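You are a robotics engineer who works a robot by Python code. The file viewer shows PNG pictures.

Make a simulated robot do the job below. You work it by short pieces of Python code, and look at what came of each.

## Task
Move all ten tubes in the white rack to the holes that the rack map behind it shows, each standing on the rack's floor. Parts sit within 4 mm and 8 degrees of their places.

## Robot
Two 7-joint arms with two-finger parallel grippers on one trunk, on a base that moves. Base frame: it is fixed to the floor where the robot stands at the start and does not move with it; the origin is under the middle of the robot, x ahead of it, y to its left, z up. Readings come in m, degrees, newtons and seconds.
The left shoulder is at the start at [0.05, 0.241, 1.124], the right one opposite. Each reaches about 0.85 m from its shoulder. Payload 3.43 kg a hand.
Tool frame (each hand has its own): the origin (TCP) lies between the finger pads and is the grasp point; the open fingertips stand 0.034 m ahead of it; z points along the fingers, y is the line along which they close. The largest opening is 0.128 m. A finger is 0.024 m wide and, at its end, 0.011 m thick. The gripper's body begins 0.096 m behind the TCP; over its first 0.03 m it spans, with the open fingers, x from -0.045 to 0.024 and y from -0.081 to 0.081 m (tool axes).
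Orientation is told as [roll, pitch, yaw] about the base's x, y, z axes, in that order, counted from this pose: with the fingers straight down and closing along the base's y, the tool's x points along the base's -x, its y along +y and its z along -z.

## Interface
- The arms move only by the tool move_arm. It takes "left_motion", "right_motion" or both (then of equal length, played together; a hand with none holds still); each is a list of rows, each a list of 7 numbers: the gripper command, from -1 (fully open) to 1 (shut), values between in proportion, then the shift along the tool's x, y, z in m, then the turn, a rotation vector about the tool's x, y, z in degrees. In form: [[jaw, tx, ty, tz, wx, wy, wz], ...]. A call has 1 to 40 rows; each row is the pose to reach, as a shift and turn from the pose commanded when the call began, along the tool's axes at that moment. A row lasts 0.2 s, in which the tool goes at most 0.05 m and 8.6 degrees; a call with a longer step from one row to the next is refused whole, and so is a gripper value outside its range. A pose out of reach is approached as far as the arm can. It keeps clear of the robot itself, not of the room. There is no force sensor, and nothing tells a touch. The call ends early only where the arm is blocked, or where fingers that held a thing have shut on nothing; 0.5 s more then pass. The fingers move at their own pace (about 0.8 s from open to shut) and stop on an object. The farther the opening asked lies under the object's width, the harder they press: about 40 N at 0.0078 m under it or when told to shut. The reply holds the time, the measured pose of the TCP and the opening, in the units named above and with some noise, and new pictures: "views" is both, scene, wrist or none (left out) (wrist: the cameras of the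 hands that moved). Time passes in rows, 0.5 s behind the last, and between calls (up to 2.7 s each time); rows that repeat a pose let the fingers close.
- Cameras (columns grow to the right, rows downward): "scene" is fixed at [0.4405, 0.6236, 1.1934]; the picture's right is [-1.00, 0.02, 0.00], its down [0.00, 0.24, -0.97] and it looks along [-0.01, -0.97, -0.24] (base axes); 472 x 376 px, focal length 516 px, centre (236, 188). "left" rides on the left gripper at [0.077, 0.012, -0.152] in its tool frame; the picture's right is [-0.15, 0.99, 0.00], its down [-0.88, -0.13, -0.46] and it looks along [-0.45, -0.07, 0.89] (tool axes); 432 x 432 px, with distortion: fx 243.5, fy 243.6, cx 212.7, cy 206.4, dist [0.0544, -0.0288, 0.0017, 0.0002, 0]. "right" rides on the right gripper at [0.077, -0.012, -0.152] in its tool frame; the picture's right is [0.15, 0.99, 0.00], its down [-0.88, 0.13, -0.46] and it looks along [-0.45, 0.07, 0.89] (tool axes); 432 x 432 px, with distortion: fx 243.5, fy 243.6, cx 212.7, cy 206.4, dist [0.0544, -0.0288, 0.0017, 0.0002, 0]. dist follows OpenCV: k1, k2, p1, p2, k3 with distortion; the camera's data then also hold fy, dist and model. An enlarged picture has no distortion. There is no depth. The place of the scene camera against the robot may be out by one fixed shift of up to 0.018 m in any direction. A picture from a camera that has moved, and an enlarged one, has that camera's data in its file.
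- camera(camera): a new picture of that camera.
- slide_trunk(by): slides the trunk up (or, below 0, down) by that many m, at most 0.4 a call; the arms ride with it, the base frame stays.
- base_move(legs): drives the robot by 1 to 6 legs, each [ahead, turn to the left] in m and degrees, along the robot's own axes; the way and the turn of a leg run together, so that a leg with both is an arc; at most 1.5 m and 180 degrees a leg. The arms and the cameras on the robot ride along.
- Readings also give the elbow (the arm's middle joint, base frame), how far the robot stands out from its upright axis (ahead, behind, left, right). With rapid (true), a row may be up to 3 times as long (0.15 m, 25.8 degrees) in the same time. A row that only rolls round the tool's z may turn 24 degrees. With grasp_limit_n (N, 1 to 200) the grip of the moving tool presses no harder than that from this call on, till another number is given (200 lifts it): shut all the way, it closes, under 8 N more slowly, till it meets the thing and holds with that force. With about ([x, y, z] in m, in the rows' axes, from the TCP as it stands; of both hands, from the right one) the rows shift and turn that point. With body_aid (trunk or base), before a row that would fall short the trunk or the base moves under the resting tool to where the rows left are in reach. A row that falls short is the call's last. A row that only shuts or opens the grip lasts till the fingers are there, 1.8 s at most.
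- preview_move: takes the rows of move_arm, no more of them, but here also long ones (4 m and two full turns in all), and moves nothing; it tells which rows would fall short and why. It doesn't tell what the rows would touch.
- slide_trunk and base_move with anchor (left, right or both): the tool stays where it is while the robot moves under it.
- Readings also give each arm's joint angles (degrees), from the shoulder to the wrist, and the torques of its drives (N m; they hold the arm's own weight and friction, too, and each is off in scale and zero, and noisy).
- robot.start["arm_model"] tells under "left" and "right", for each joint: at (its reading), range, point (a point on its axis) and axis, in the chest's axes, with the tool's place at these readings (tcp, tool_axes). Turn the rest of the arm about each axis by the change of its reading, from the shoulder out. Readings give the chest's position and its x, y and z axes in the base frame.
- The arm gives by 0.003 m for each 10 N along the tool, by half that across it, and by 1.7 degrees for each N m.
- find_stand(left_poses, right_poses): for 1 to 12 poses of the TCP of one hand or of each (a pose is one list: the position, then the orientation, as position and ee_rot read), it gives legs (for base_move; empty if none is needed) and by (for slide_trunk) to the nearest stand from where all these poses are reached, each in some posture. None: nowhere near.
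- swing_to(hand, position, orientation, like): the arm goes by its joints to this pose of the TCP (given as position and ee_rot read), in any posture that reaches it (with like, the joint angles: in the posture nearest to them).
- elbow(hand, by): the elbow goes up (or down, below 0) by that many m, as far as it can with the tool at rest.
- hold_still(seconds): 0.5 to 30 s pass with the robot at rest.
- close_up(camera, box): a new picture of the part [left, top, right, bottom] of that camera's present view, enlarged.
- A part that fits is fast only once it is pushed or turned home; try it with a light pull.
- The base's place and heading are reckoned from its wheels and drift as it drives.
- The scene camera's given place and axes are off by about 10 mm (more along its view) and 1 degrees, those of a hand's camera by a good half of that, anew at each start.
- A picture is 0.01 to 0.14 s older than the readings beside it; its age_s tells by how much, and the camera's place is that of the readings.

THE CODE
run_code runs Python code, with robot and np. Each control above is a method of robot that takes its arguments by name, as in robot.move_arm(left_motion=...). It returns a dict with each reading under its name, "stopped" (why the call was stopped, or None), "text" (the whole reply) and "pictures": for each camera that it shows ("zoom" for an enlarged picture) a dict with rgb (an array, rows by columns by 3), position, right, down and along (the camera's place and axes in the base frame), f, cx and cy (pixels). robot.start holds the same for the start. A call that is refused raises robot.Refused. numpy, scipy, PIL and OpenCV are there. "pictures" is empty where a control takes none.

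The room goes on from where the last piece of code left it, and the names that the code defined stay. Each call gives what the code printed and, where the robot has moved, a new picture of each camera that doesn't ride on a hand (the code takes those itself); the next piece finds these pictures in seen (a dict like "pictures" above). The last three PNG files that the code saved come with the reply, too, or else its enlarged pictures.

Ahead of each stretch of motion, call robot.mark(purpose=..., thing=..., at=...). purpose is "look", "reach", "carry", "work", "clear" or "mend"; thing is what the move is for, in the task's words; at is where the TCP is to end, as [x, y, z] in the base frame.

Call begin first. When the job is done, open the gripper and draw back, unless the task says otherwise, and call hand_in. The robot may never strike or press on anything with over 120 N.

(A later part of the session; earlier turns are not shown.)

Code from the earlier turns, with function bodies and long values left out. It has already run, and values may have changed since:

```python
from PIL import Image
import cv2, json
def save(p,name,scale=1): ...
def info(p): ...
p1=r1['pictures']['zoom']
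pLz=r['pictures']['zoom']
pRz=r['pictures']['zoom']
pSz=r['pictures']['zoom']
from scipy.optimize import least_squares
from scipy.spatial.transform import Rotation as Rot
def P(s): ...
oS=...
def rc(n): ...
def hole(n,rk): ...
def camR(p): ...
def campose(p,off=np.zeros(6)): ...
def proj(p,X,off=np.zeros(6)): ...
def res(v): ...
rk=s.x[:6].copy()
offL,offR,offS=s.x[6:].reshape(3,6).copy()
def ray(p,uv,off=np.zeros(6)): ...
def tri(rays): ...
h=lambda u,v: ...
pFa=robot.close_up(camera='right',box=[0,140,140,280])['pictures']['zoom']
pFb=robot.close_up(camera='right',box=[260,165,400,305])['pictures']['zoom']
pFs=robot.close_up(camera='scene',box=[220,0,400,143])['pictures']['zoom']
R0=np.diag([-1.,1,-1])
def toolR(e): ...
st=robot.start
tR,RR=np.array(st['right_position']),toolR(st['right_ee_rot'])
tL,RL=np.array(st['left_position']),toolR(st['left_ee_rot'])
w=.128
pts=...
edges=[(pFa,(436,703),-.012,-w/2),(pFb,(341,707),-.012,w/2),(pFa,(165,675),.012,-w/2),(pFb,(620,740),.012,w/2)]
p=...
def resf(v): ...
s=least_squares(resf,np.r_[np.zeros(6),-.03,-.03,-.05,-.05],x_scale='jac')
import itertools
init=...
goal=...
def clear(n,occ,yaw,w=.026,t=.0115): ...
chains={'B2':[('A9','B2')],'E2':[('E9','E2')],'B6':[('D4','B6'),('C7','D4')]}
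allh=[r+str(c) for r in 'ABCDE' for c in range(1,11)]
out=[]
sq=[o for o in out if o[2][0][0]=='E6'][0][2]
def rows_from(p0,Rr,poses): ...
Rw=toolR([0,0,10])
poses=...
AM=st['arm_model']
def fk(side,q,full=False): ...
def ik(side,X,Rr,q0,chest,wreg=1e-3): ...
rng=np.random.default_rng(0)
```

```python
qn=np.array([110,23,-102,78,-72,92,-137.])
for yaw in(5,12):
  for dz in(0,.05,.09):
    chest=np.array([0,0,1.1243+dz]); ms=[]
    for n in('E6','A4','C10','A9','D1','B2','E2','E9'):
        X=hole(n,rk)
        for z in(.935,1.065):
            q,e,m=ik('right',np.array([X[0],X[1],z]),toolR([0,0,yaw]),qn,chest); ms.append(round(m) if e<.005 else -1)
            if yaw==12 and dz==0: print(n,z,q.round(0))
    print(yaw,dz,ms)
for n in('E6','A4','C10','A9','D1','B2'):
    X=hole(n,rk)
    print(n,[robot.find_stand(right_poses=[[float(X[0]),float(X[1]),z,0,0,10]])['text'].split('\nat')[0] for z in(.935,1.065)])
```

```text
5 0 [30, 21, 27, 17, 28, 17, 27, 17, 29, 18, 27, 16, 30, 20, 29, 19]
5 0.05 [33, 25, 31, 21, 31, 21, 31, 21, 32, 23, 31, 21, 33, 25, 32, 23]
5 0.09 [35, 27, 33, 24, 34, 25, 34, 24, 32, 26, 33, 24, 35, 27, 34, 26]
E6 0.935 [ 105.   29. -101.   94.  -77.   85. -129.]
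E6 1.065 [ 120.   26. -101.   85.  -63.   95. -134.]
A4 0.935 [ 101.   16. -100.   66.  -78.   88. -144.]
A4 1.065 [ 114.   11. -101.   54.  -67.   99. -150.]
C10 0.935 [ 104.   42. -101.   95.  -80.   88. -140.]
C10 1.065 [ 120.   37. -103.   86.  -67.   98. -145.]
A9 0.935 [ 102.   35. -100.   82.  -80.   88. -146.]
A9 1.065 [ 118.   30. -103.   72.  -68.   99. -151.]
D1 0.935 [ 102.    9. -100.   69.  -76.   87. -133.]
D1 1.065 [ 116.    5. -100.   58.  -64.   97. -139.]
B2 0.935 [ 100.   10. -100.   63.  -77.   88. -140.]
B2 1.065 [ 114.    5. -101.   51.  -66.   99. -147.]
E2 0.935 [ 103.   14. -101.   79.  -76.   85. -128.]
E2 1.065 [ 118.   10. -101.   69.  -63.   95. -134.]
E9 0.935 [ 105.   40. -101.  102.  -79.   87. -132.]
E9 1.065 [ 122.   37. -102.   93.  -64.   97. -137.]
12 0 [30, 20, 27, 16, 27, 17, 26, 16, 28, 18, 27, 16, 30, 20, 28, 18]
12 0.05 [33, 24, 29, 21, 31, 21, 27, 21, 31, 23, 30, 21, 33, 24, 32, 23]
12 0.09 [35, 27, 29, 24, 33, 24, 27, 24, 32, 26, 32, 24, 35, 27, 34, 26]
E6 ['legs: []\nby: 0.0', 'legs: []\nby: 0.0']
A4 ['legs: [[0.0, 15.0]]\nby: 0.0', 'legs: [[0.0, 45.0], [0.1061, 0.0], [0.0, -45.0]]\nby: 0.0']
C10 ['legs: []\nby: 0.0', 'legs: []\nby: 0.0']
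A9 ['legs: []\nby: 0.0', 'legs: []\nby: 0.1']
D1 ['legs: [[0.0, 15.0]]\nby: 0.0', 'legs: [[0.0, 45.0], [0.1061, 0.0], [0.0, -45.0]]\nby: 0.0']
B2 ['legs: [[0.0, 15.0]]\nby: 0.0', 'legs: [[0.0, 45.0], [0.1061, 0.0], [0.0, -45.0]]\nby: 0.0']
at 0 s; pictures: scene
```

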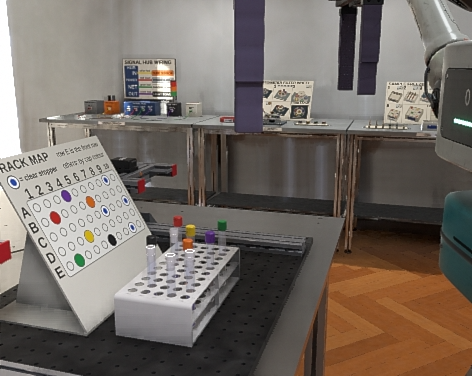

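```python
chest=np.array([0,0,1.1243])
q0=np.array(AM['right']['at'])
for n in ('E6',):
    X=hole(n,rk); q1,e,m=ik('right',np.array([X[0],X[1],1.04]),toolR([0,0,10]),qn,chest); print(q1)
    for a in np.linspace(0,1,11):
        T,Ro,pp=fk('right',q0+(q1-q0)*a,True); print(round(a,1),T+chest,Ro[:,2],pp[3]+chest,pp[5]+chest)
# map top
for u in [(0,152),(97,136)]:
    c,d=ray(st['pictures']['scene'],u,offS)
    A,B,C=np.array([ 0.6426,-0.0167,0.8152]),np.array([0.668,-0.0889,0.8959]),np.array([0.6659,-0.1376,0.9164]); nn=np.cross(B-A,[np.sin(.286),np.cos(.286),0])
    print(c+d*((A-c)@nn)/(d@nn))
print(robot.preview_move(left_motion=rows_from(tL,RL,[(-1,tL+[-.02,.12,0],RL)]))['text'])
```

```text
[ 117.6985   26.6511 -101.4744   87.3962  -65.5335   92.6918 -131.1697]
0.0 [ 0.2565 -0.1646  1.1721] [-0.0003  0.0005 -1.    ] [ 0.106  -0.4222  1.3705] [ 0.2566 -0.1647  1.4081]
0.1 [ 0.2871 -0.2309  1.1991] [ 0.1205  0.1691 -0.9782] [ 0.0561 -0.4709  1.3334] [ 0.2586 -0.2708  1.43  ]
0.2 [ 0.3049 -0.294   1.204 ] [ 0.2158  0.3371 -0.9164] [ 0.0267 -0.5099  1.2784] [ 0.254  -0.3735  1.4203]
0.3 [ 0.3228 -0.3374  1.1858] [ 0.2631  0.4946 -0.8283] [ 0.0236 -0.5368  1.216 ] [ 0.2607 -0.4541  1.3813]
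0.4 [ 0.3485 -0.3496  1.1538] [ 0.2485  0.6282 -0.7373] [ 0.0473 -0.55    1.158 ] [ 0.2899 -0.4979  1.3278]
0.5 [ 0.3809 -0.3276  1.1206] [ 0.1724  0.72   -0.6723] [ 0.0933 -0.5487  1.1156] [ 0.3402 -0.4975  1.2793]
0.6 [ 0.4117 -0.2778  1.0944] [ 0.0542  0.7488 -0.6606] [ 0.1526 -0.5332  1.0969] [ 0.3989 -0.4545  1.2503]
0.7 [ 0.4331 -0.2147  1.0751] [-0.0665  0.6949 -0.716 ] [ 0.2136 -0.5046  1.1054] [ 0.4488 -0.3787  1.2441]
0.8 [ 0.4448 -0.1567  1.0584] [-0.139   0.5467 -0.8257] [ 0.265  -0.465   1.1391] [ 0.4776 -0.2857  1.2533]
0.9 [ 0.4553 -0.1205  1.0435] [-0.1205  0.3075 -0.9439] [ 0.2973 -0.4168  1.1916] [ 0.4837 -0.1931  1.2663]
1.0 [ 0.4754 -0.1161  1.04  ] [ 0.  0. -1.] [ 0.305  -0.3627  1.2536] [ 0.4754 -0.1161  1.276 ]
[ 0.7646 -0.0802  1.0587]
[ 0.6904 -0.3142  1.0493]
every row is in reach
at 0 s; pictures: scene
```

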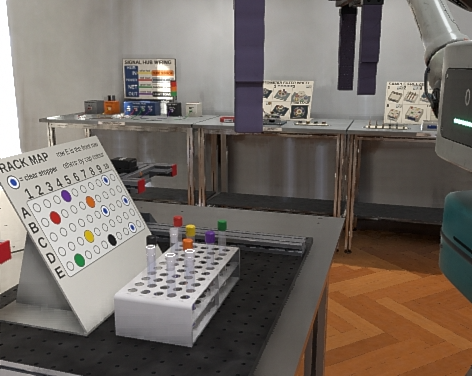

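```python
X=hole('E6',rk); YAW=10
tgt=[float(X[0]),float(X[1]),1.025]
robot.mark(purpose='reach',thing='purple-capped tube in hole E6',at=[tgt[0],tgt[1],0.935])
r=robot.swing_to(hand='right',position=tgt,orientation=[0,0,YAW],like=[115,27,-101,88,-67,91,-131])
print(r['text'])
last=r
p=robot.camera(camera='right')['pictures']['right']; save(p,'right.png',2); print(info(p))
```

```text
Traceback (most recent call last):
  File "code11", line 5, in <module>
    r=robot.swing_to(hand='right',position=tgt,orientation=[0,0,YAW],like=[115,27,-101,88,-67,91,-131])
Refused: it found no way there; nothing moved
at 0 s; pictures: scene
```

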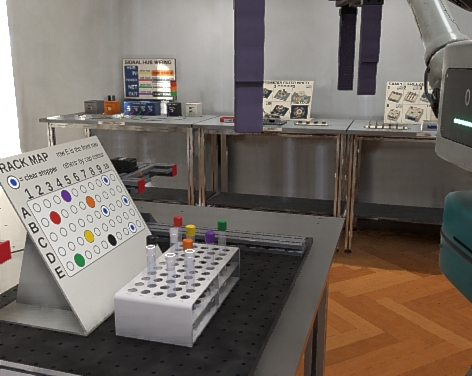

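```python
def dev(q1):
    Ts=np.array([fk('right',q0+(q1-q0)*a)[0]+chest for a in np.linspace(0,1,41)])
    d=Ts[-1]-Ts[0]; t=np.clip((Ts-Ts[0])@d/(d@d),0,1)
    return np.linalg.norm(Ts-Ts[0]-t[:,None]*d,axis=1).max(), np.linalg.norm(Ts-Ts[0]-np.linspace(0,1,41)[:,None]*d,axis=1).max(), Ts[:,2].min()-Ts[-1,2]
for tg in([.475,-.116,1.025],[.475,-.116,1.06],[.47,-.15,1.04],[.46,-.18,1.04],[.45,-.2,1.05],[.44,-.23,1.05]):
    q1,e,m=ik('right',np.array(tg),toolR([0,0,10]),qn,chest); print(tg,q1.round(0),dev(q1))
```

```text
[0.475, -0.116, 1.025] [ 116.   27. -101.   89.  -67.   91. -130.] (np.float64(0.2006017330072857), np.float64(0.20717521034319983), np.float64(-0.0005371402157867688))
[0.475, -0.116, 1.06] [ 120.   26. -102.   85.  -64.   94. -132.] (np.float64(0.20112840930857745), np.float64(0.20778165161566697), np.float64(-0.00225571253634671))
[0.47, -0.15, 1.04] [ 118.   32. -102.   91.  -66.   94. -133.] (np.float64(0.1936577220617874), np.float64(0.19589214062140817), np.float64(-0.0013749029086971287))
[0.46, -0.18, 1.04] [ 119.   38. -102.   95.  -67.   94. -134.] (np.float64(0.1850769709740343), np.float64(0.1853538386546924), np.float64(-0.0014534126426879457))
[0.45, -0.2, 1.05] [ 121.   41. -102.   97.  -66.   96. -135.] (np.float64(0.17806230715048463), np.float64(0.17808409067723383), np.float64(-0.0021597793483505434))
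[0.44, -0.23, 1.05] [ 121.   47. -102.  100.  -67.   98. -137.] (np.float64(0.16869517329724948), np.float64(0.16989419428162864), np.float64(-0.002510079005439314))
at 0 s; pictures: none, as the robot has not moved
```

```python
tgt=[.46,-.18,1.04]
robot.mark(purpose='reach',thing='purple-capped tube in hole E6',at=[float(X[0]),float(X[1]),0.935])
r=robot.swing_to(hand='right',position=tgt,orientation=[0,0,YAW],like=[118,38,-100,95,-68,94,-134])
print(r['text'])
last=r
p=robot.camera(camera='right')['pictures']['right']; save(p,'right.png',2); print(info(p))
```

```text
Traceback (most recent call last):
  File "code13", line 4, in <module>
    r=robot.swing_to(hand='right',position=tgt,orientation=[0,0,YAW],like=[118,38,-100,95,-68,94,-134])
Refused: it found no way there; nothing moved
at 0 s; pictures: scene
```

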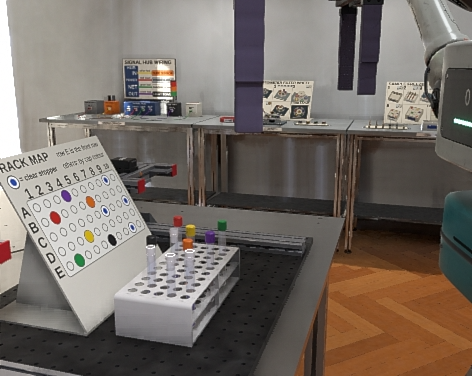

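```python
done=False
for tg in([.46,-.18,1.08],[.45,-.2,1.05],[.44,-.23,1.05],[.43,-.25,1.08],[.42,-.28,1.08]):
    q1,e,m=ik('right',np.array(tg),toolR([0,0,YAW]),qn,chest)
    try:
        r=robot.swing_to(hand='right',position=tg,orientation=[0,0,YAW],like=[float(a) for a in q1]); done=True; tgt=tg
        print(tg,r['text']); last=r; break
    except robot.Refused as ex: print(tg,q1.round(0),dev(q1)[0].round(3),ex)
if done:
    p=robot.camera(camera='right')['pictures']['right']; save(p,'right.png',2); print(info(p))
```

```text
[0.46, -0.18, 1.08] [ 124.   36. -102.   91.  -63.   98. -136.] 0.186 it found no way there; nothing moved
[0.45, -0.2, 1.05] time_s: 5.1
left_position: [0.4268, 0.1048, 1.1545]
left_ee_rot: [-0.1, -0.1, 0.1]
left_gripper_width: 0.128
left_joint angles: [116.6, 23.9, -77.4, 83.7, -66.3, 114.5, -112.2]
left_joint torques: [11.89, 0.29, 4.37, -2.55, 0.13, -0.05, 0.02]
left_elbow: [0.3111, 0.3517, 1.2583]
right_position: [0.4506, -0.2001, 1.051]
right_ee_rot: [0.2, 0.0, 9.8]
right_gripper_width: 0.1278
right_joint angles: [117.7, 42.0, -97.8, 97.3, -68.2, 98.1, -134.4]
right_joint torques: [13.14, -2.21, 6.59, -2.42, 0.11, 0.09, 0.04]
right_elbow: [0.269, -0.4358, 1.233]
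trunk travel left (down, up): [-0.296, 0.105]
robot x, y, heading: [-0.0022, 0.0035, -0.1]
stands out: [0.497, 0.28, 0.416, 0.499]
chest position: [-0.0004, -0.001, 1.1248]
chest axes: [[1.0, 0.0, 0.0], [0.0, 1.0, 0.0], [0.0, 0.0, 1.0]]
{'position': array([ 0.3751, -0.225 ,  1.2022]), 'right': array([-0.3134,  0.9496,  0.0032]), 'down': array([0.8457, 0.2776, 0.4558]), 'along': array([ 0.432 ,  0.1455, -0.8901]), 'f': 243.5, 'cx': 212.7, 'cy': 206.4, 'fy': 243.6, 'dist': array([ 0.0544, -0.0288,  0.0017,  0.0002,  0.    ]), 'model': 'radial', 'age_s': 0.035}
at 5 s; pictures: scene, right.png
```

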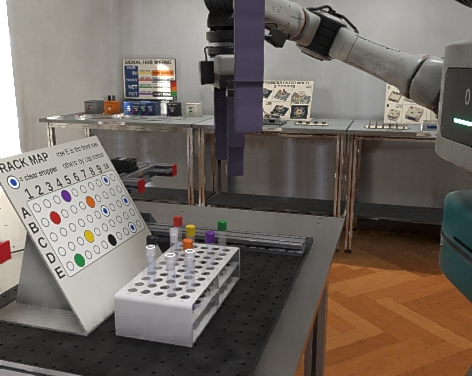

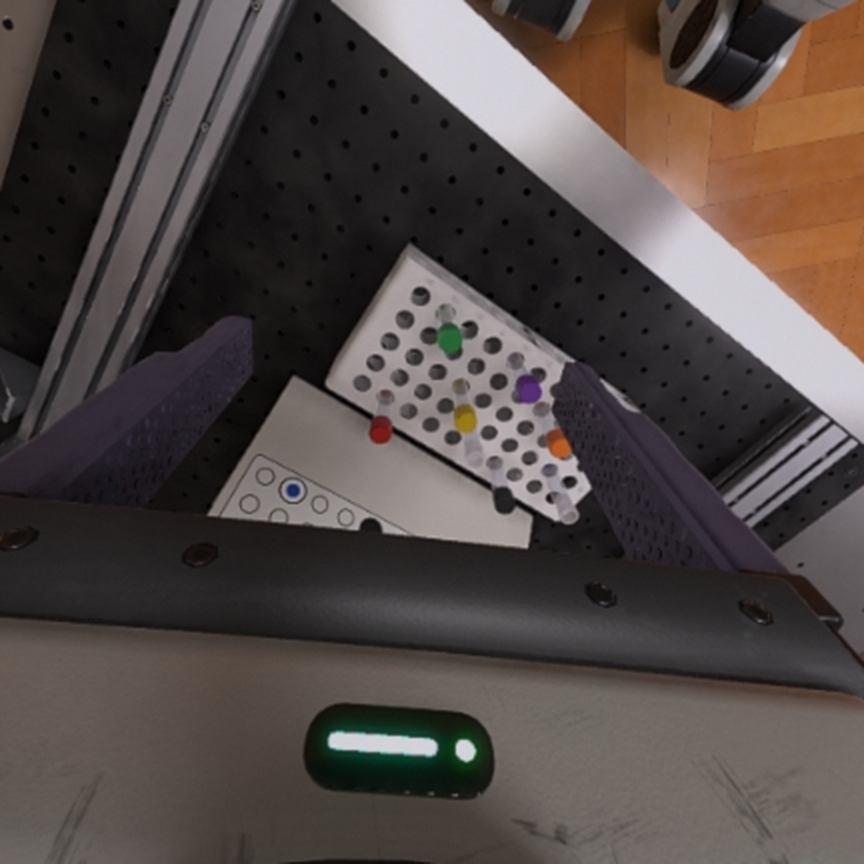

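```python
cmdP=np.array(tgt); cmdR=toolR([0,0,YAW])
poses=[]
for n in('E6','C9','A4','B2','A9','D1'):
    X=hole(n,rk)
    poses+=[(0.6,[X[0],X[1],z],cmdR) for z in(1.065,.935,1.065)]
print(robot.preview_move(right_motion=rows_from(cmdP,cmdR,poses))['text'])
print(robot.preview_move(right_motion=rows_from(cmdP,cmdR,poses),left_motion=rows_from(tL,RL,[(-1,tL+[-.02,.12,0],RL)]*len(poses)))['text'])
from scipy.ndimage import map_coordinates, gaussian_filter
pR1=robot.close_up(camera='right',box=[155,115,310,270])['pictures']['zoom']; save(pR1,'rightz.png',2)
pS1=robot.close_up(camera='scene',box=[190,110,290,190])['pictures']['zoom']; save(pS1,'fs.png',2)
print(info(pR1),info(pS1))
def overlay(p,off,name,rk_,sc=2,rad=.0068,extra=[]):
    im=cv2.resize(p['rgb'],None,fx=sc,fy=sc,interpolation=cv2.INTER_CUBIC).copy()
    th=np.linspace(0,2*np.pi,13)[:-1]
    for n in allh:
        U=(proj(p,hole(n,rk_)+rad*np.c_[np.cos(th),np.sin(th),0*th],off)+.5)*sc-.5
        for u in U: cv2.circle(im,(int(round(u[0])),int(round(u[1]))),1,(255,0,0),-1)
    for Xs,col in extra:
        for u in (proj(p,Xs,off)+.5)*sc-.5: cv2.circle(im,(int(round(u[0])),int(round(u[1]))),1,col,-1)
    Image.fromarray(im).save(name)
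overlay(pR1,offR,'ov.png',rk)
```

```text
every row is in reach
every row is in reach
{'position': array([ 0.3751, -0.225 ,  1.2022]), 'right': array([-0.3134,  0.9496,  0.0032]), 'down': array([0.8457, 0.2776, 0.4558]), 'along': array([ 0.432 ,  0.1455, -0.8901]), 'f': 682.4, 'cx': 161.3, 'cy': 254.6, 'age_s': 0.035} {'position': array([0.4405, 0.6236, 1.1934]), 'right': array([-0.9999,  0.0151,  0.    ]), 'down': array([ 0.0036,  0.2366, -0.9716]), 'along': array([-0.0147, -0.9715, -0.2366]), 'f': 2427.7, 'cx': 217.2, 'cy': 366.6, 'age_s': 0.101}
at 5 s; pictures: scene, rightz.png, fs.png, ov.png
```

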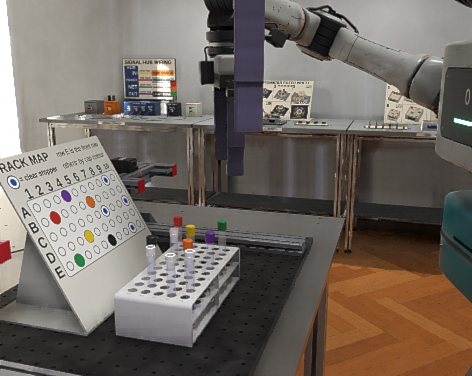

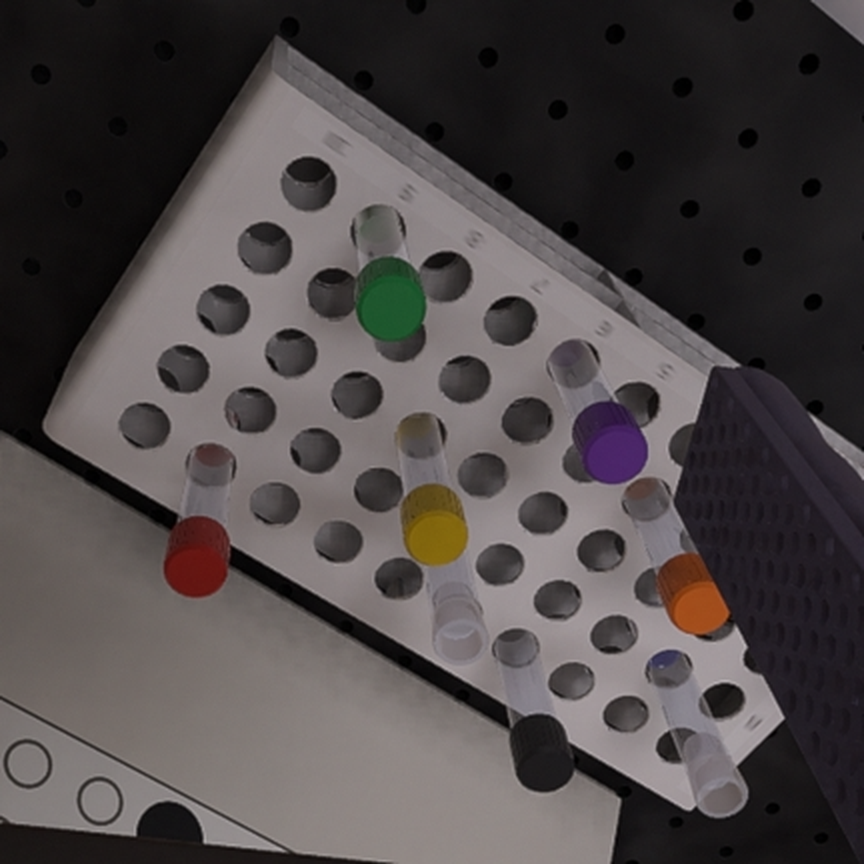

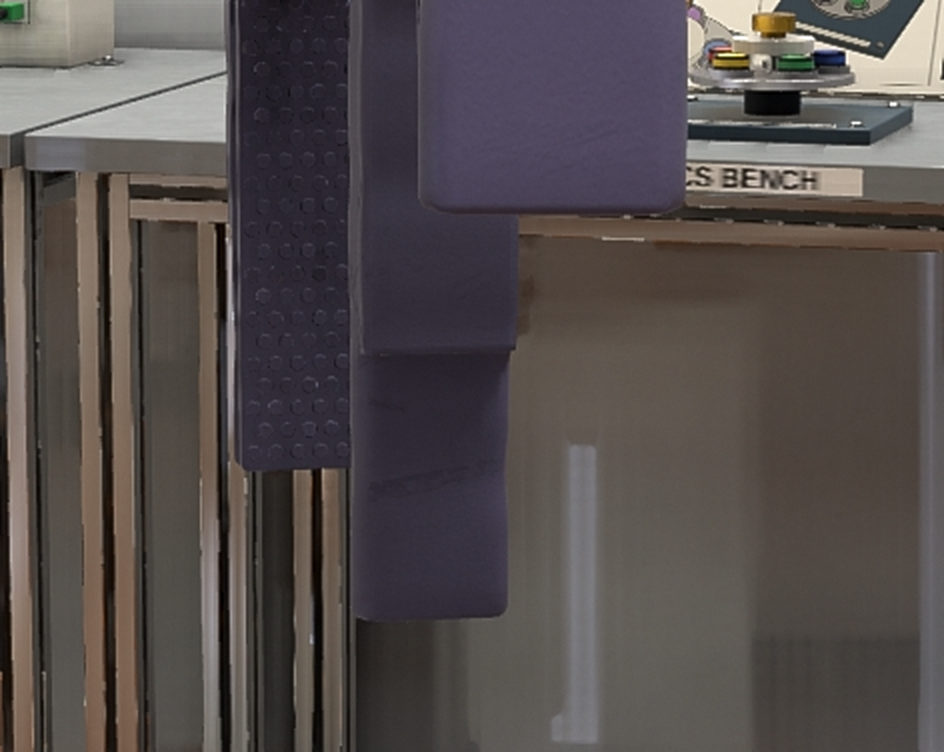

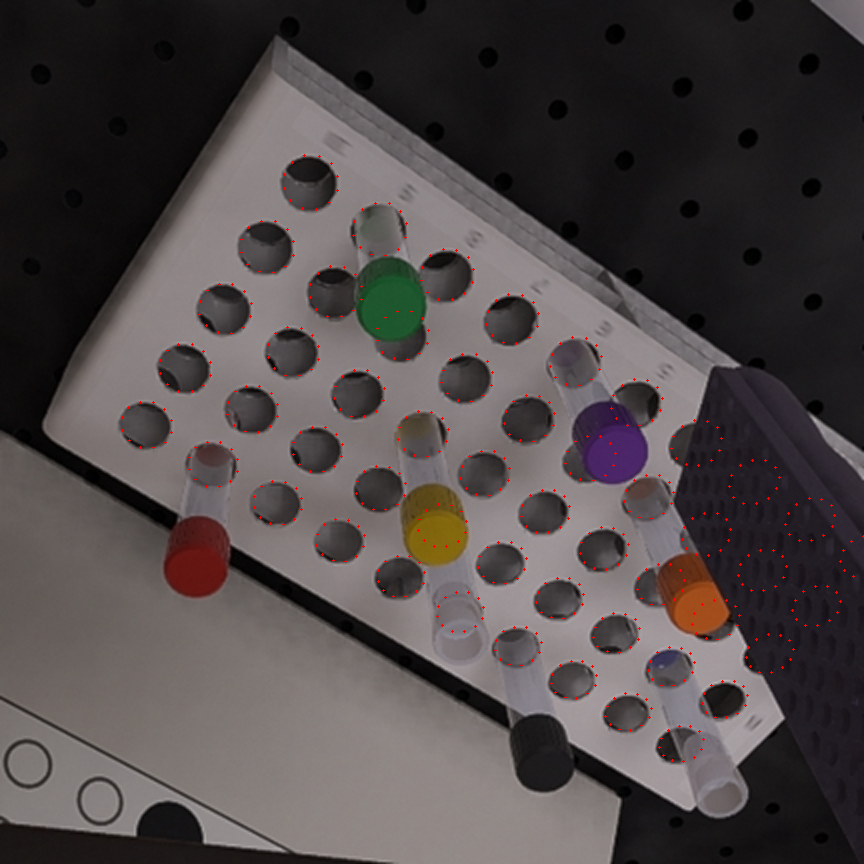

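```python
def detect(p,off,rk_,rad=.0068,names=None,srch=.0022):
    g=p['rgb'].astype(float).mean(2); g=gaussian_filter(g,.6); H,W=g.shape
    th=np.linspace(0,2*np.pi,48,endpoint=False); D=np.c_[np.cos(th),np.sin(th),0*th]
    rs=np.linspace(rad-srch,rad+srch,45); out={}
    for n in (names or allh):
        C=hole(n,rk_); ok=True
        for it in range(2):
            U=proj(p,(C+D[:,None,:]*rs[None,:,None]).reshape(-1,3),off)
            if U.min()<1 or U[:,0].max()>W-2 or U[:,1].max()>H-2: ok=False;break
            I=map_coordinates(g,[U[:,1],U[:,0]],order=1).reshape(48,45)
            o=I[:,-5:].mean(1); om=np.percentile(o,70); G=np.gradient(I,axis=1); E=[]
            for k in range(48):
                if abs(o[k]-om)>.07*om or o[k]-I[k].min()<.15*om: continue
                gk=G[k]; pk=[i for i in range(2,42) if gk[i]>=gk[i-1] and gk[i]>gk[i+1] and gk[i]>.4*gk.max()]
                if not pk: continue
                i=pk[-1]; a,b=max(i-4,0),min(i+5,45); wv=np.clip(gk[a:b]-.4*gk[i],0,None)
                E.append(D[k,:2]*(wv@rs[a:b])/wv.sum())
            if len(E)<32 or om<70: ok=False;break
            E=np.array(E)*1000
            s=least_squares(lambda v:np.hypot(*(E-v[:2]).T)-v[2],[0,0,rad*1000],loss='soft_l1',f_scale=.15)
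            C=C+np.r_[s.x[:2],0]/1000
        if ok and np.median(np.abs(s.fun))<.22 and abs(s.x[2]-rad*1000)<.6: out[n]=(proj(p,C,off)[0],s.x[2],(C-hole(n,rk_))[:2])
    return out
dR1=detect(pR1,offR,rk); dR0=detect(pRz,offR,rk); dL0=detect(pLz,offL,rk)
for d in(dR1,dR0,dL0): print(len(d),np.mean([v[1] for v in d.values()]),np.mean([v[2] for v in d.values()],0),np.std([v[2] for v in d.values()],0))
Rct=np.array([[.1484,.9889,0],[-.8803,.1321,-.4556],[-.4506,.0676,.8902]]).T
print((toolR(last['right_ee_rot']).T@camR(pR1)).T,(RR.T@camR(pRz)).T,(RL.T@camR(pLz)).T,sep='\n')
print(toolR(last['right_ee_rot']).T@(pR1['position']-last['right_position']),RL.T@(pLz['position']-tL))
print(fk('right',last['right_joint angles'])[0]+last['chest position'],last['right_position'])
```

```text
23 6.849322986780601 [ 0.0007 -0.0004] [0.0001 0.0001]
28 6.733711865930218 [0.0002 0.0001] [0.0001 0.0001]
26 6.7433900185887 [0.0001 0.    ] [0.0001 0.0001]
[[ 0.1472  0.9891  0.0003]
 [-0.8806  0.1312 -0.4554]
 [-0.4504  0.0668  0.8903]]
[[ 0.1484  0.9889 -0.0011]
 [-0.8808  0.1317 -0.4549]
 [-0.4497  0.0685  0.8906]]
[[-0.1484  0.9889  0.0003]
 [-0.8809 -0.132  -0.4545]
 [-0.4495 -0.0677  0.8907]]
[ 0.0786 -0.0112 -0.1512] [ 0.0762  0.0122 -0.1527]
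[ 0.4496 -0.2012  1.0497] [0.4506, -0.2001, 1.051]
at 5 s; pictures: none, as the robot has not moved
```

```python
U_,_,V_=np.linalg.svd(np.array([[.148,.989,0],[-.8808,.1318,-.4549],[-.4499,.0673,.8905]]).T); Rct=U_@V_
cct=np.array([.077,-.012,-.152])
def toolpose(p):
    Rt=camR(p)@Rct.T; return np.array(p['position'])-Rt@cct,Rt
def withpose(p,t,Rt):
    q=dict(p); Rc=Rt@Rct; q['position']=t+Rt@cct; q['right'],q['down'],q['along']=Rc.T; return q
print(toolpose(pRz)[0],tR,toolpose(pR1)[0],last['right_position'])
stops=[dict(p=pRz,holes={n:v[0] for n,v in dR0.items()},sc=[(pFs,h(766,498),[0,.072,.034]),(pFs,h(657,473),[0,-.064,.034])]),
       dict(p=pR1,holes={n:v[0] for n,v in dR1.items()},sc=[(pS1,h(436,619),[0,.072,.034]),(pS1,h(242,471),[-.012,-.064,.034])])]
fpts=[(p,h(*u),X) for p,u,X in pts]
fedges=[(p,h(*u),x,y) for p,u,x,y in edges]
def linedist(p,u,A,B,off):
    a,b=proj(p,np.array([A,B]),off); d=(b-a)/np.linalg.norm(b-a); e=np.array(u)-a; return d[0]*e[1]-d[1]*e[0]
def BA():
    def f(v):
        rk_=v[:6]; oLf,oRf,oSf=v[6:24].reshape(3,6); dw,dx=v[24:26]; out=[]
        out+=[oLf[:3]/.004,oLf[3:]/.007,oRf[:3]/.004,oRf[3:]/.007,oSf[:3]/.012,oSf[3:]/.012,[dw/.0005,dx/.0005]]
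        out.append(((proj(pLz,np.array([hole(n,rk_) for n in dL0]),oLf)-np.array([v_[0] for v_ in dL0.values()]))/.3).ravel())
        out.append(((proj(pSz,np.array([hole(n,rk_) for n in oS]),oSf)-np.array(list(oS.values())))/.4).ravel())
        adj=lambda X:np.array(X)+[dx*np.sign(X[0]),dw*np.sign(X[1]),0]
        for p,u,X in fpts: out.append((proj(withpose(p,np.zeros(3),np.eye(3)),adj(X),oRf)[0]-u)/(p['f']*.0012))
        for p,u,x,y in fedges: out.append([linedist(withpose(p,np.zeros(3),np.eye(3)),u,adj([x,y,.034]),adj([x,y,-.03]),oRf)/(p['f']*.0025)])
        for k,S in enumerate(stops):
            e=v[26+6*k:32+6*k]; t,Rt=toolpose(S['p']); t=t+e[:3]; Rt=Rot.from_rotvec(e[3:]).as_matrix()@Rt
            out+=[e[:3]/.0006,e[3:]/.002]
            out.append(((proj(withpose(S['p'],t,Rt),np.array([hole(n,rk_) for n in S['holes']]),oRf)-np.array(list(S['holes'].values())))/.3).ravel())
            for p,u,X in S['sc']: out.append((proj(p,t+Rt@adj(X),oSf)[0]-u)/(p['f']*.0005))
        return np.concatenate(out)
    s=least_squares(f,np.r_[rk,offL,offR,offS,0,0,np.zeros(6*len(stops))],x_scale='jac')
    sd=np.sqrt(np.diag(np.linalg.inv(s.jac.T@s.jac)))
    print('rk',s.x[:4],s.x[4:6]*1000,'sd',sd[:6]); print(s.x[6:24].reshape(3,6),s.x[24:26]); print(s.x[26:].reshape(-1,6)); print('rms',np.sqrt(np.mean(s.fun**2)),np.abs(s.fun).max())
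    return s.x
v=BA(); rk=v[:6].copy(); offL,offR,offS=v[6:24].reshape(3,6).copy()
print(hole('E6',rk))
```

```text
[ 0.2546 -0.1629  1.172 ] [ 0.257  -0.1652  1.1721] [ 0.449  -0.1996  1.0503] [0.4506, -0.2001, 1.051]
rk [ 0.5161 -0.1137  0.873  -0.2886] [19.5974 20.9811] sd [0.0008 0.0007 0.0009 0.0019 0.0001 0.0001]
[[-0.0002  0.0009  0.005  -0.0002 -0.0054 -0.0061]
 [ 0.0069  0.004  -0.0052  0.0003  0.0026  0.0104]
 [ 0.0004  0.0157 -0.0073  0.0034 -0.0086 -0.0028]] [ 0.0008 -0.0001]
[[ 0.0006 -0.0003  0.0004  0.0004  0.0009 -0.0011]
 [-0.0007  0.0003 -0.0003 -0.0002 -0.0025  0.0003]]
rms 0.5299859307734676 1.8477670654164777
[ 0.4755 -0.1126  0.873 ]
at 5 s; pictures: none, as the robot has not moved
```

```python
for ex in(.01,.02,.035,.05):
    X=hole('D1',rk)+np.array([-.7,.7,0])*ex
    print(ex,robot.preview_move(right_motion=rows_from(cmdP,cmdR,[(0.6,[X[0],X[1],z],cmdR) for z in(1.065,1.0,.935)]))['text'])
def jaw(w): return float(1-2*w/.128)
OPEN=jaw(.027)
def move(pts_,views='none',**kw):
    """pts_: list of (jaw, commanded position[, R])"""
    global cmdP,cmdR,last
    ps=[(q[0],np.array(q[1],float),q[2] if len(q)>2 else cmdR) for q in pts_]
    r=robot.move_arm(right_motion=rows_from(cmdP,cmdR,ps),views=views,**kw); last=r
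    if r['stopped']: print(r['text']); raise RuntimeError(r['stopped'])
    cmdP=ps[-1][1].copy(); cmdR=ps[-1][2]
    print('t',r['time_s'],'cmd',cmdP,'read',r['right_position'],r['right_ee_rot'],'w',r['right_gripper_width'],'tq',r['right_joint torques'][:4])
    return r
def smooth(way,rad=.02,vmax=.04,acc=.016,vend=None):
    """polyline with rounded corners, sampled in rows with gentle start and stop"""
    way=[np.array(w_,float) for w_ in way]; way=[w_ for i,w_ in enumerate(way) if i==0 or np.linalg.norm(w_-way[i-1])>1e-6]; Ps=[way[0]]
    rads=rad if hasattr(rad,'__len__') else [rad]*len(way)
    for i in range(1,len(way)-1):
        a,b,c=way[i-1:i+2]; la,lc=np.linalg.norm(a-b),np.linalg.norm(c-b)
        A=b+(a-b)/la*min(rads[i-1],la/2 if i>1 else la); C=b+(c-b)/lc*min(rads[i-1],lc/2 if i<len(way)-2 else lc)
        Ps+=[(1-t)**2*A+2*t*(1-t)*b+t*t*C for t in np.linspace(0,1,12)]
    Ps=np.array(Ps+[way[-1]]); s_=np.r_[0,np.cumsum(np.linalg.norm(np.diff(Ps,axis=0),axis=1))]; L=s_[-1]
    for n in range(1,41):
        vv=np.array([min(vmax,acc*(k+.6),(vend or acc)*(n-k-.4)) for k in range(n)])
        if vv.sum()>=L: break
    ss=np.cumsum(vv)/vv.sum()*L
    return np.array([np.interp(ss,s_,Ps[:,k]) for k in range(3)]).T
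TOP=.058
bias=toolpose(pR1)[0]+v[32:35]-cmdP; print('bias',bias)
T=hole('E6',rk)+[0,0,TOP+.008+.034]-bias
path=smooth([cmdP,T+[0,0,.03],T],rad=.03,vmax=.03,acc=.012)
n=len(path)
move([(-1+(OPEN+1)*min(1,(k+1)/(n-2)),p_) for k,p_ in enumerate(path)])
pR2=robot.close_up(camera='right',box=[115,75,325,285])['pictures']['zoom']; overlay(pR2,offR,'ov.png',rk)
t2,Rt2=toolpose(pR2); print(t2,t2-cmdP,last['right_joint angles'],last['chest position'])
def fingerpts(t,Rt,w): return np.array([t+Rt@np.array([x,y*w/2,z]) for x in(-.012,.012) for y in(-1,1) for z in np.arange(.034,-.03,-.004)])
w2=last['right_gripper_width']
pR2b=robot.close_up(camera='right',box=[150,130,290,270])['pictures']['zoom']; overlay(pR2b,offR,'ov2.png',rk,extra=[(fingerpts(t2,Rt2,w2),(0,255,0))])
def boxat(cam,X,hw,hh=None,ref=None,off=None):
    u=proj(ref,X,off)[0]; hh=hh or hw
    return robot.close_up(camera=cam,box=[int(u[0]-hw),int(u[1]-hh),int(u[0]+hw),int(u[1]+hh)])['pictures']['zoom']
pS2=boxat('scene',t2-[0,0,.05],40,32,st['pictures']['scene'],offS); overlay(pS2,offS,'ov3.png',rk,extra=[(fingerpts(t2,Rt2,w2),(0,255,0))])
```

```text
0.01 every row is in reach
0.02 every row is in reach
0.035 every row is in reach
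0.05 every row is in reach
bias [-0.0017  0.0007  0.    ]
t 6.8 cmd [ 0.4772 -0.1133  0.9729] read [0.4767, -0.1135, 0.9732] [-0.2, -0.2, 9.8] w 0.0272 tq [14.14, 0.39, 6.37, -1.58]
[ 0.4775 -0.1115  0.9736] [0.0002 0.0019 0.0007] [109.4, 27.7, -101.0, 91.8, -73.2, 87.9, -127.7] [-0.0004, -0.001, 1.1239]
at 7 s; pictures: scene, ov.png, ov2.png, ov3.png
```

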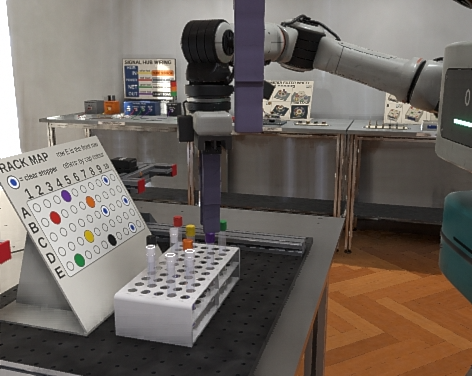

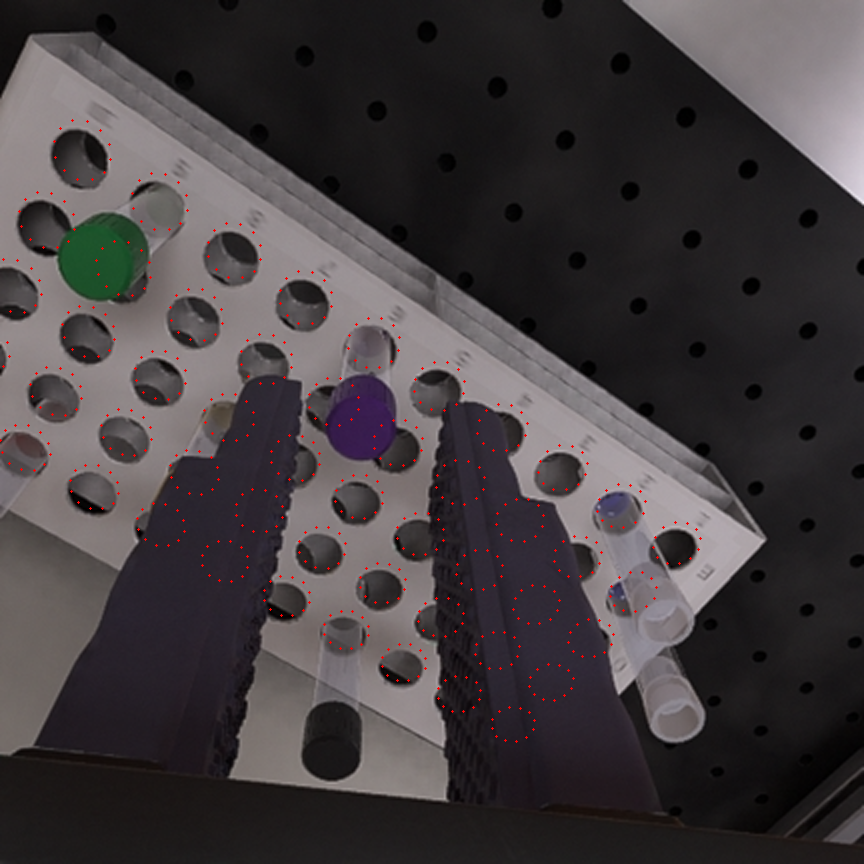

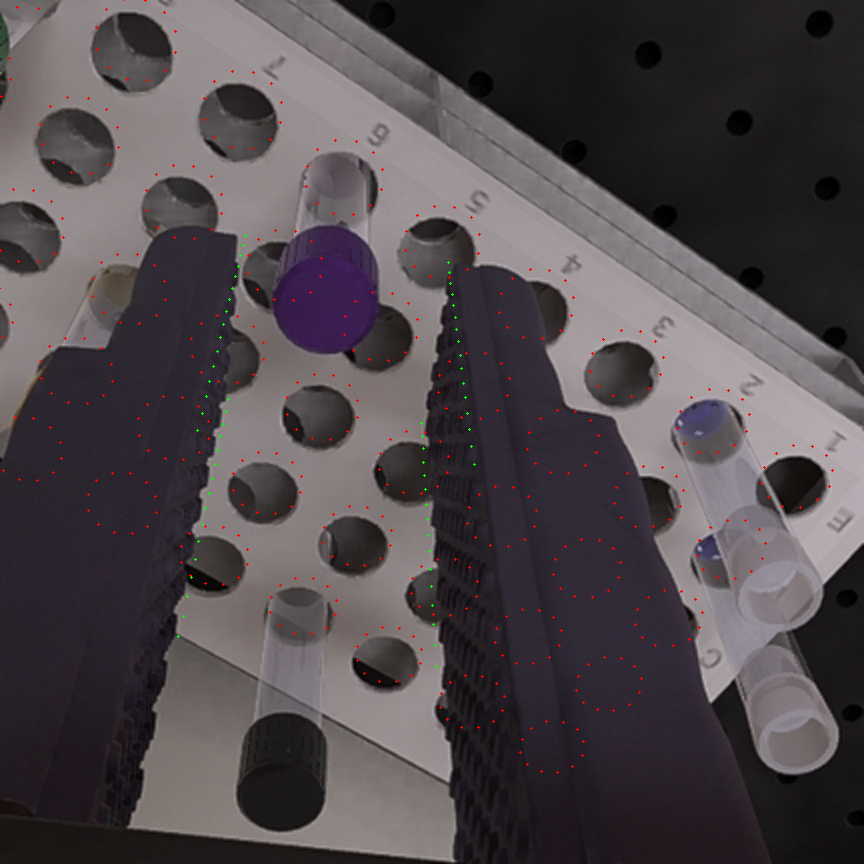

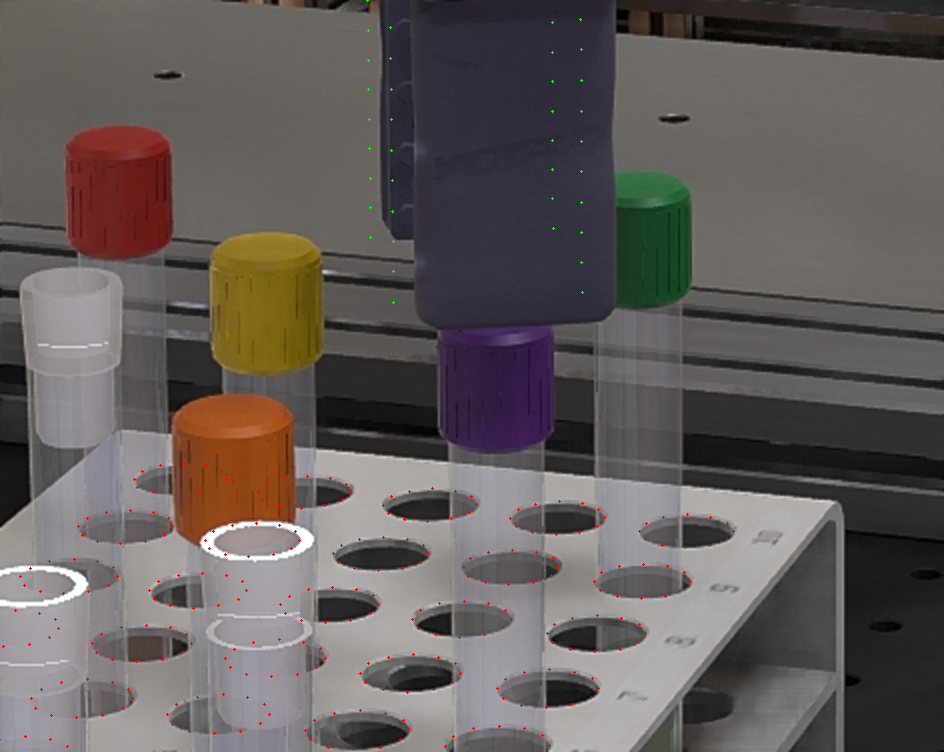

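```python
def locate(p,t0,R0_,sig_t=.003,sig_r=.004,verbose=True,rk_=None):
    """tool pose from the rack's holes in a hand picture"""
    rk_=rk if rk_ is None else rk_
    t,Rt=t0.copy(),R0_.copy()
    # coarse search
    g=gaussian_filter(p['rgb'].astype(float).mean(2),1.); th=np.linspace(0,2*np.pi,16,endpoint=False); D=np.c_[np.cos(th),np.sin(th),0*th]
    Hs=np.array([hole(n,rk_) for n in allh]); Xi=(Hs[:,None]+D*.0058).reshape(-1,3); Xo=(Hs[:,None]+D*.0078).reshape(-1,3); best=(-1e9,)
    q=withpose(p,t,Rt)
    for dx in np.arange(-6,6.1,.75)*1e-3:
        for dy in np.arange(-6,6.1,.75)*1e-3:
            a=proj(q,Xi-[dx,dy,0],offR); b=proj(q,Xo-[dx,dy,0],offR)
            sc=(map_coordinates(g,b.T[::-1],order=1,mode='nearest')-map_coordinates(g,a.T[::-1],order=1,mode='nearest')).mean()
            if sc>best[0]: best=(sc,dx,dy)
    t=t+[best[1],best[2],0]
    for it in range(2):
        d=detect(withpose(p,t,Rt),offR,rk_)
        Xs=np.array([hole(n,rk_) for n in d]); U=np.array([a[0] for a in d.values()])
        def f(e): return np.r_[((proj(withpose(p,t0+e[:3],Rot.from_rotvec(e[3:]).as_matrix()@R0_),Xs,offR)-U)/.25).ravel(),e[:3]/sig_t,e[3:]/sig_r]
        s=least_squares(f,np.zeros(6),x_scale=.001,loss='soft_l1'); t=t0+s.x[:3]; Rt=Rot.from_rotvec(s.x[3:]).as_matrix()@R0_
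    sd=np.sqrt(np.diag(np.linalg.inv(s.jac.T@s.jac)))
    if verbose: print('locate n',len(d),'rms',np.sqrt(np.mean(s.fun[:-6]**2)).round(2),'d mm',(s.x[:3]*1000).round(2),'deg',np.degrees(s.x[3:]).round(2),'sd',(sd[:3]*1000).round(2),np.degrees(sd[3:]).round(2))
    return t,Rt,{n:a[0] for n,a in d.items()}
t2,Rt2,d2=locate(pR2,cmdP,cmdR)
locate(pR1,np.array(tgt),cmdR)
pFc=robot.close_up(camera='right',box=[155,150,255,250])['pictures']['zoom']
def bright(p,name,sc=2,gam=.6):
    im=(255*(p['rgb']/255.)**gam).astype(np.uint8); Image.fromarray(cv2.resize(im,None,fx=sc,fy=sc,interpolation=cv2.INTER_CUBIC)).save(name)
bright(pFc,'fa.png'); bright(pS2,'fs.png')
```

```text
locate n 16 rms 0.6 d mm [-1.79  2.37  0.6 ] deg [-0.29 -0.08 -0.29] sd [0.28 0.37 0.25] [0.18 0.16 0.06]
locate n 23 rms 0.48 d mm [-1.54  0.88  0.28] deg [ 0.12 -0.06 -0.24] sd [0.46 0.35 0.42] [0.11 0.16 0.04]
at 7 s; pictures: fa.png, fs.png
```

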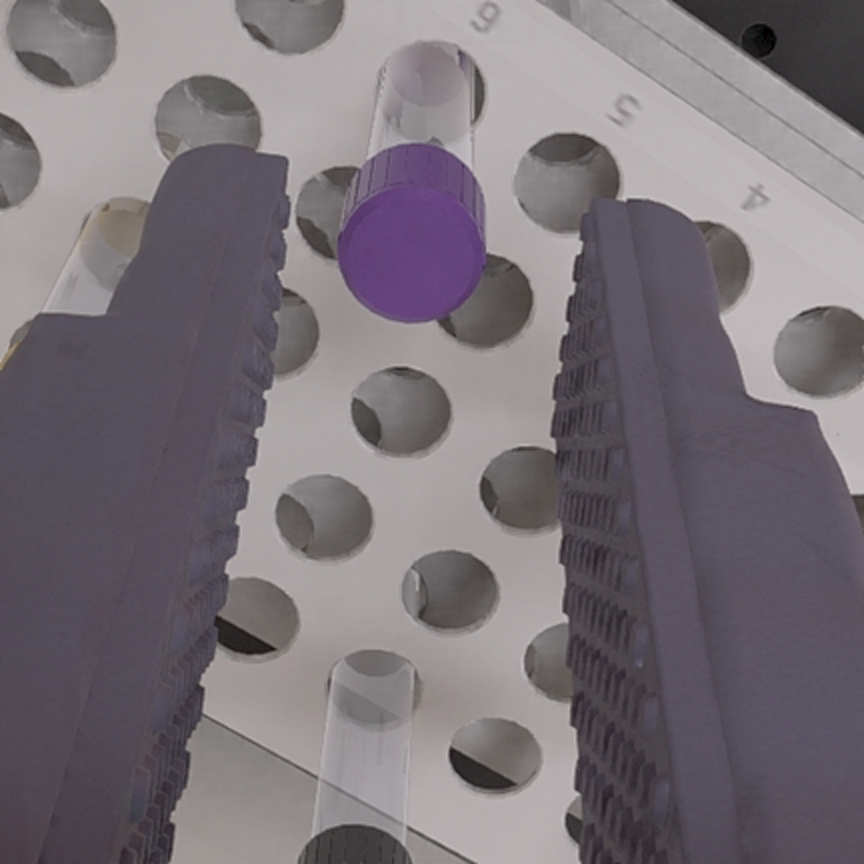

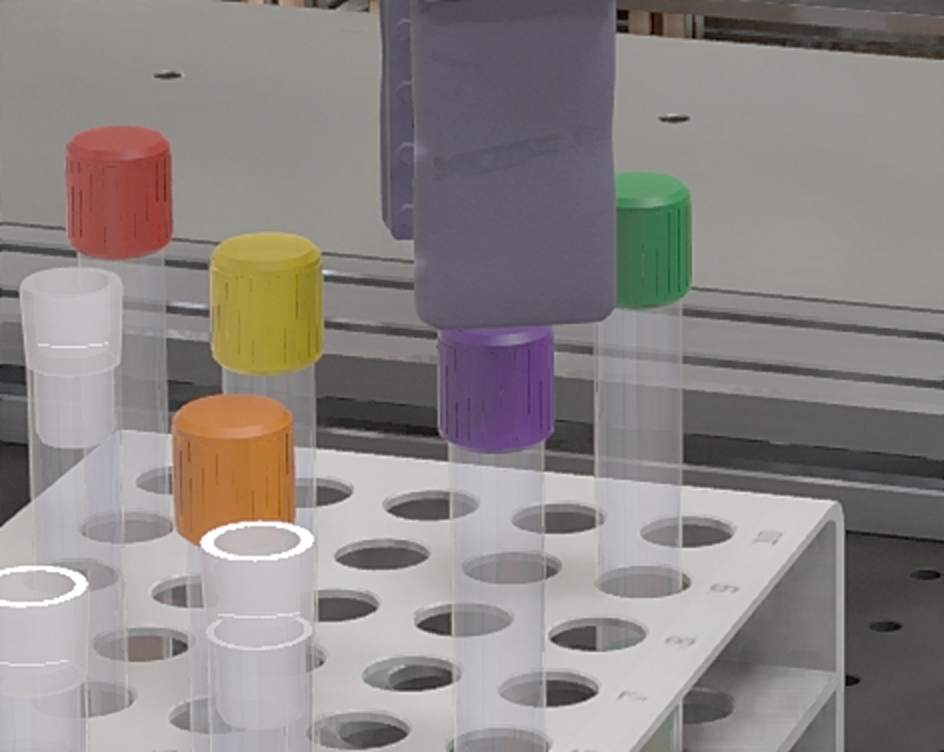

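```python
fpts+=[(pFc,h(288,157),[.012,-w2/2,.034]),(pFc,h(596,198),[.012,w2/2,.034])]*3
stops=[dict(p=withpose(pRz,(tR+toolpose(pRz)[0])/2,RR),holes=stops[0]['holes'],sc=stops[0]['sc']),
       dict(p=withpose(pR1,np.array(tgt),cmdR),holes=stops[1]['holes'],sc=stops[1]['sc']),
       dict(p=withpose(pR2,cmdP,cmdR),holes=d2,sc=[(pS2,h(519,325),[0,w2/2+.008,.034]),(pS2,h(393,239),[-.012,-w2/2,.034])])]
dS=detect(pS2,offS,rk); print({n:(a[2]*1000).round(1) for n,a in dS.items()})
def BA():
    def f(v):
        rk_=v[:6]; oLf,oRf,oSf=v[6:24].reshape(3,6); dw,dx=v[24:26]; out=[]
        out+=[oLf[:3]/.004,oLf[3:]/.007,oRf[:3]/.005,oRf[3:]/.007,oSf[:3]/.012,oSf[3:]/.012,[(dw-.0007)/.0005,dx/.0005]]
        out.append(((proj(pLz,np.array([hole(n,rk_) for n in dL0]),oLf)-np.array([v_[0] for v_ in dL0.values()]))/.25).ravel())
        out.append(((proj(pSz,np.array([hole(n,rk_) for n in oS]),oSf)-np.array(list(oS.values())))/.4).ravel())
        adj=lambda X:np.array(X)+[dx*np.sign(X[0]),dw*np.sign(X[1]),0]
        for p,u,X in fpts: out.append((proj(withpose(p,np.zeros(3),np.eye(3)),adj(X),oRf)[0]-u)/(p['f']*.0012))
        for p,u,x,y in fedges: out.append([linedist(withpose(p,np.zeros(3),np.eye(3)),u,adj([x,y,.034]),adj([x,y,-.03]),oRf)/(p['f']*.0025)])
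        for k,S in enumerate(stops):
            e=v[26+6*k:32+6*k]; t,Rt=toolpose(S['p']); t=t+e[:3]; Rt=Rot.from_rotvec(e[3:]).as_matrix()@Rt
            out+=[e[:3]/.001,e[3:]/.004]
            out.append(((proj(withpose(S['p'],t,Rt),np.array([hole(n,rk_) for n in S['holes']]),oRf)-np.array(list(S['holes'].values())))/.2).ravel())
            for p,u,X in S['sc']: out.append((proj(p,t+Rt@adj(X),oSf)[0]-u)/(p['f']*.0005))
        return np.concatenate(out)
    s=least_squares(f,np.r_[rk,offL,offR,offS,0,0,np.zeros(6*len(stops))],x_scale='jac')
    sd=np.sqrt(np.diag(np.linalg.inv(s.jac.T@s.jac)))
    print('rk',s.x[:4],s.x[4:6]*1000,'sd',sd[:6]); print(s.x[6:24].reshape(3,6),s.x[24:26]); print(s.x[26:].reshape(-1,6)); print('rms',np.sqrt(np.mean(s.fun**2)),np.abs(s.fun).max())
    return s.x
v=BA(); rk=v[:6].copy(); offL,offR,offS=v[6:24].reshape(3,6).copy()
t2,Rt2,d2=locate(pR2,cmdP,cmdR)
for nm,a,b in[('E6',(pFc,(411,256)),(pS2,(496,322))),('E9',(pR2,(97,260)),(pS2,(640,185)))]:
    Xc,e=tri([ray(withpose(a[0],t2,Rt2),h(*a[1]),offR),ray(b[0],h(*b[1]),offS)]); print(nm,'cap top',Xc,Xc-hole(nm,rk),e,'in tool',Rt2.T@(Xc-t2))
print('hole in tool',Rt2.T@(hole('E6',rk)-t2))
dist=(hole('E6',rk)+[0,0,.05]-campose(pS2,offS)[0])@campose(pS2,offS)[1][:,2]
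print('cap dia',116/2/pS2['f']*dist,'tube',94/2/pS2['f']*dist)
```

```text
{'C9': array([-0. ,  0.3]), 'D7': array([-0.1,  0.3]), 'D10': array([-0.1,  0.3]), 'E7': array([-0.1, -0.2]), 'E8': array([-0.3,  0.3])}
rk [ 0.5178 -0.1148  0.8722 -0.2868] [19.6662 21.0681] sd [0.0007 0.0007 0.0008 0.0023 0.0001 0.0001]
[[-0.0002  0.0023  0.0047  0.0003 -0.0054 -0.0077]
 [ 0.0069  0.0041 -0.0062  0.0002  0.0022  0.01  ]
 [-0.0001  0.0157 -0.009   0.0034 -0.0098 -0.0038]] [ 0.0012 -0.0001]
[[ 0.0004 -0.0009  0.0008  0.0021  0.0022  0.0009]
 [-0.0003 -0.0005 -0.0003  0.0026 -0.003  -0.0025]
 [-0.0004  0.0014 -0.0002 -0.0049 -0.0031 -0.0032]]
rms 0.6254747653949512 2.30979073512529
locate n 17 rms 0.57 d mm [-0.14  1.25 -0.04] deg [-0.22 -0.03 -0.2 ] sd [0.27 0.3  0.21] [0.14 0.16 0.05]
E6 cap top [ 0.4768 -0.1141  0.9308] [-0.0003 -0.0004  0.0586] [0.0002, 0.0002] in tool [ 0.0007 -0.0018  0.0421]
E9 cap top [ 0.4591 -0.1735  0.931 ] [-0.0001  0.0009  0.0588] [0.0001, 0.0001] in tool [ 0.0282 -0.0573  0.0421]
hole in tool [ 0.0003 -0.0012  0.1007]
cap dia 0.015081381025105806 tube 0.012221119106551256
at 7 s; pictures: none, as the robot has not moved
```

```python
TOP=.0586; GZ=TOP-.027+.034   # TCP height over the rack's top when gripping a standing tube
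bias=t2-cmdP
T=hole('E6',rk)+[-.0002,-.0002,GZ]-bias
move([(OPEN,p_) for p_ in smooth([cmdP,T],vmax=.02,acc=.01)])
def look(verbose=True,box=[105,55,335,285]):
    global bias,tNow,RNow,pNow,dNow
    pNow=robot.close_up(camera='right',box=box)['pictures']['zoom']
    tNow,RNow,dNow=locate(pNow,cmdP,cmdR,verbose=verbose); bias=tNow-cmdP
    log.append(dict(cmd=cmdP.copy(),R=cmdR.copy(),t=tNow,Rt=RNow,read=last['right_position'],rot=last['right_ee_rot'],p=pNow,holes=dNow))
log=[]
look()
print('axis in tool',RNow.T@(hole('E6',rk)+[0,0,.05]-tNow))
pG=robot.close_up(camera='right',box=[155,160,255,260])['pictures']['zoom']; bright(pG,'fa.png')
pS3=boxat('scene',tNow-[0,0,.04],40,32,st['pictures']['scene'],offS); overlay(pS3,offS,'ov3.png',rk,extra=[(fingerpts(tNow,RNow,w2+.002),(0,255,0))])
```

```text
t 8.0 cmd [ 0.477  -0.1152  0.9379] read [0.4771, -0.1155, 0.9372] [-0.2, -0.2, 9.8] w 0.0272 tq [14.51, -0.24, 6.62, -1.75]
locate n 15 rms 0.77 d mm [-0.67 -0.2   0.37] deg [-0.16 -0.05 -0.15] sd [0.18 0.25 0.23] [0.16 0.15 0.07]
axis in tool [-0.001   0.0015  0.016 ]
at 8 s; pictures: scene, fa.png, ov3.png
```

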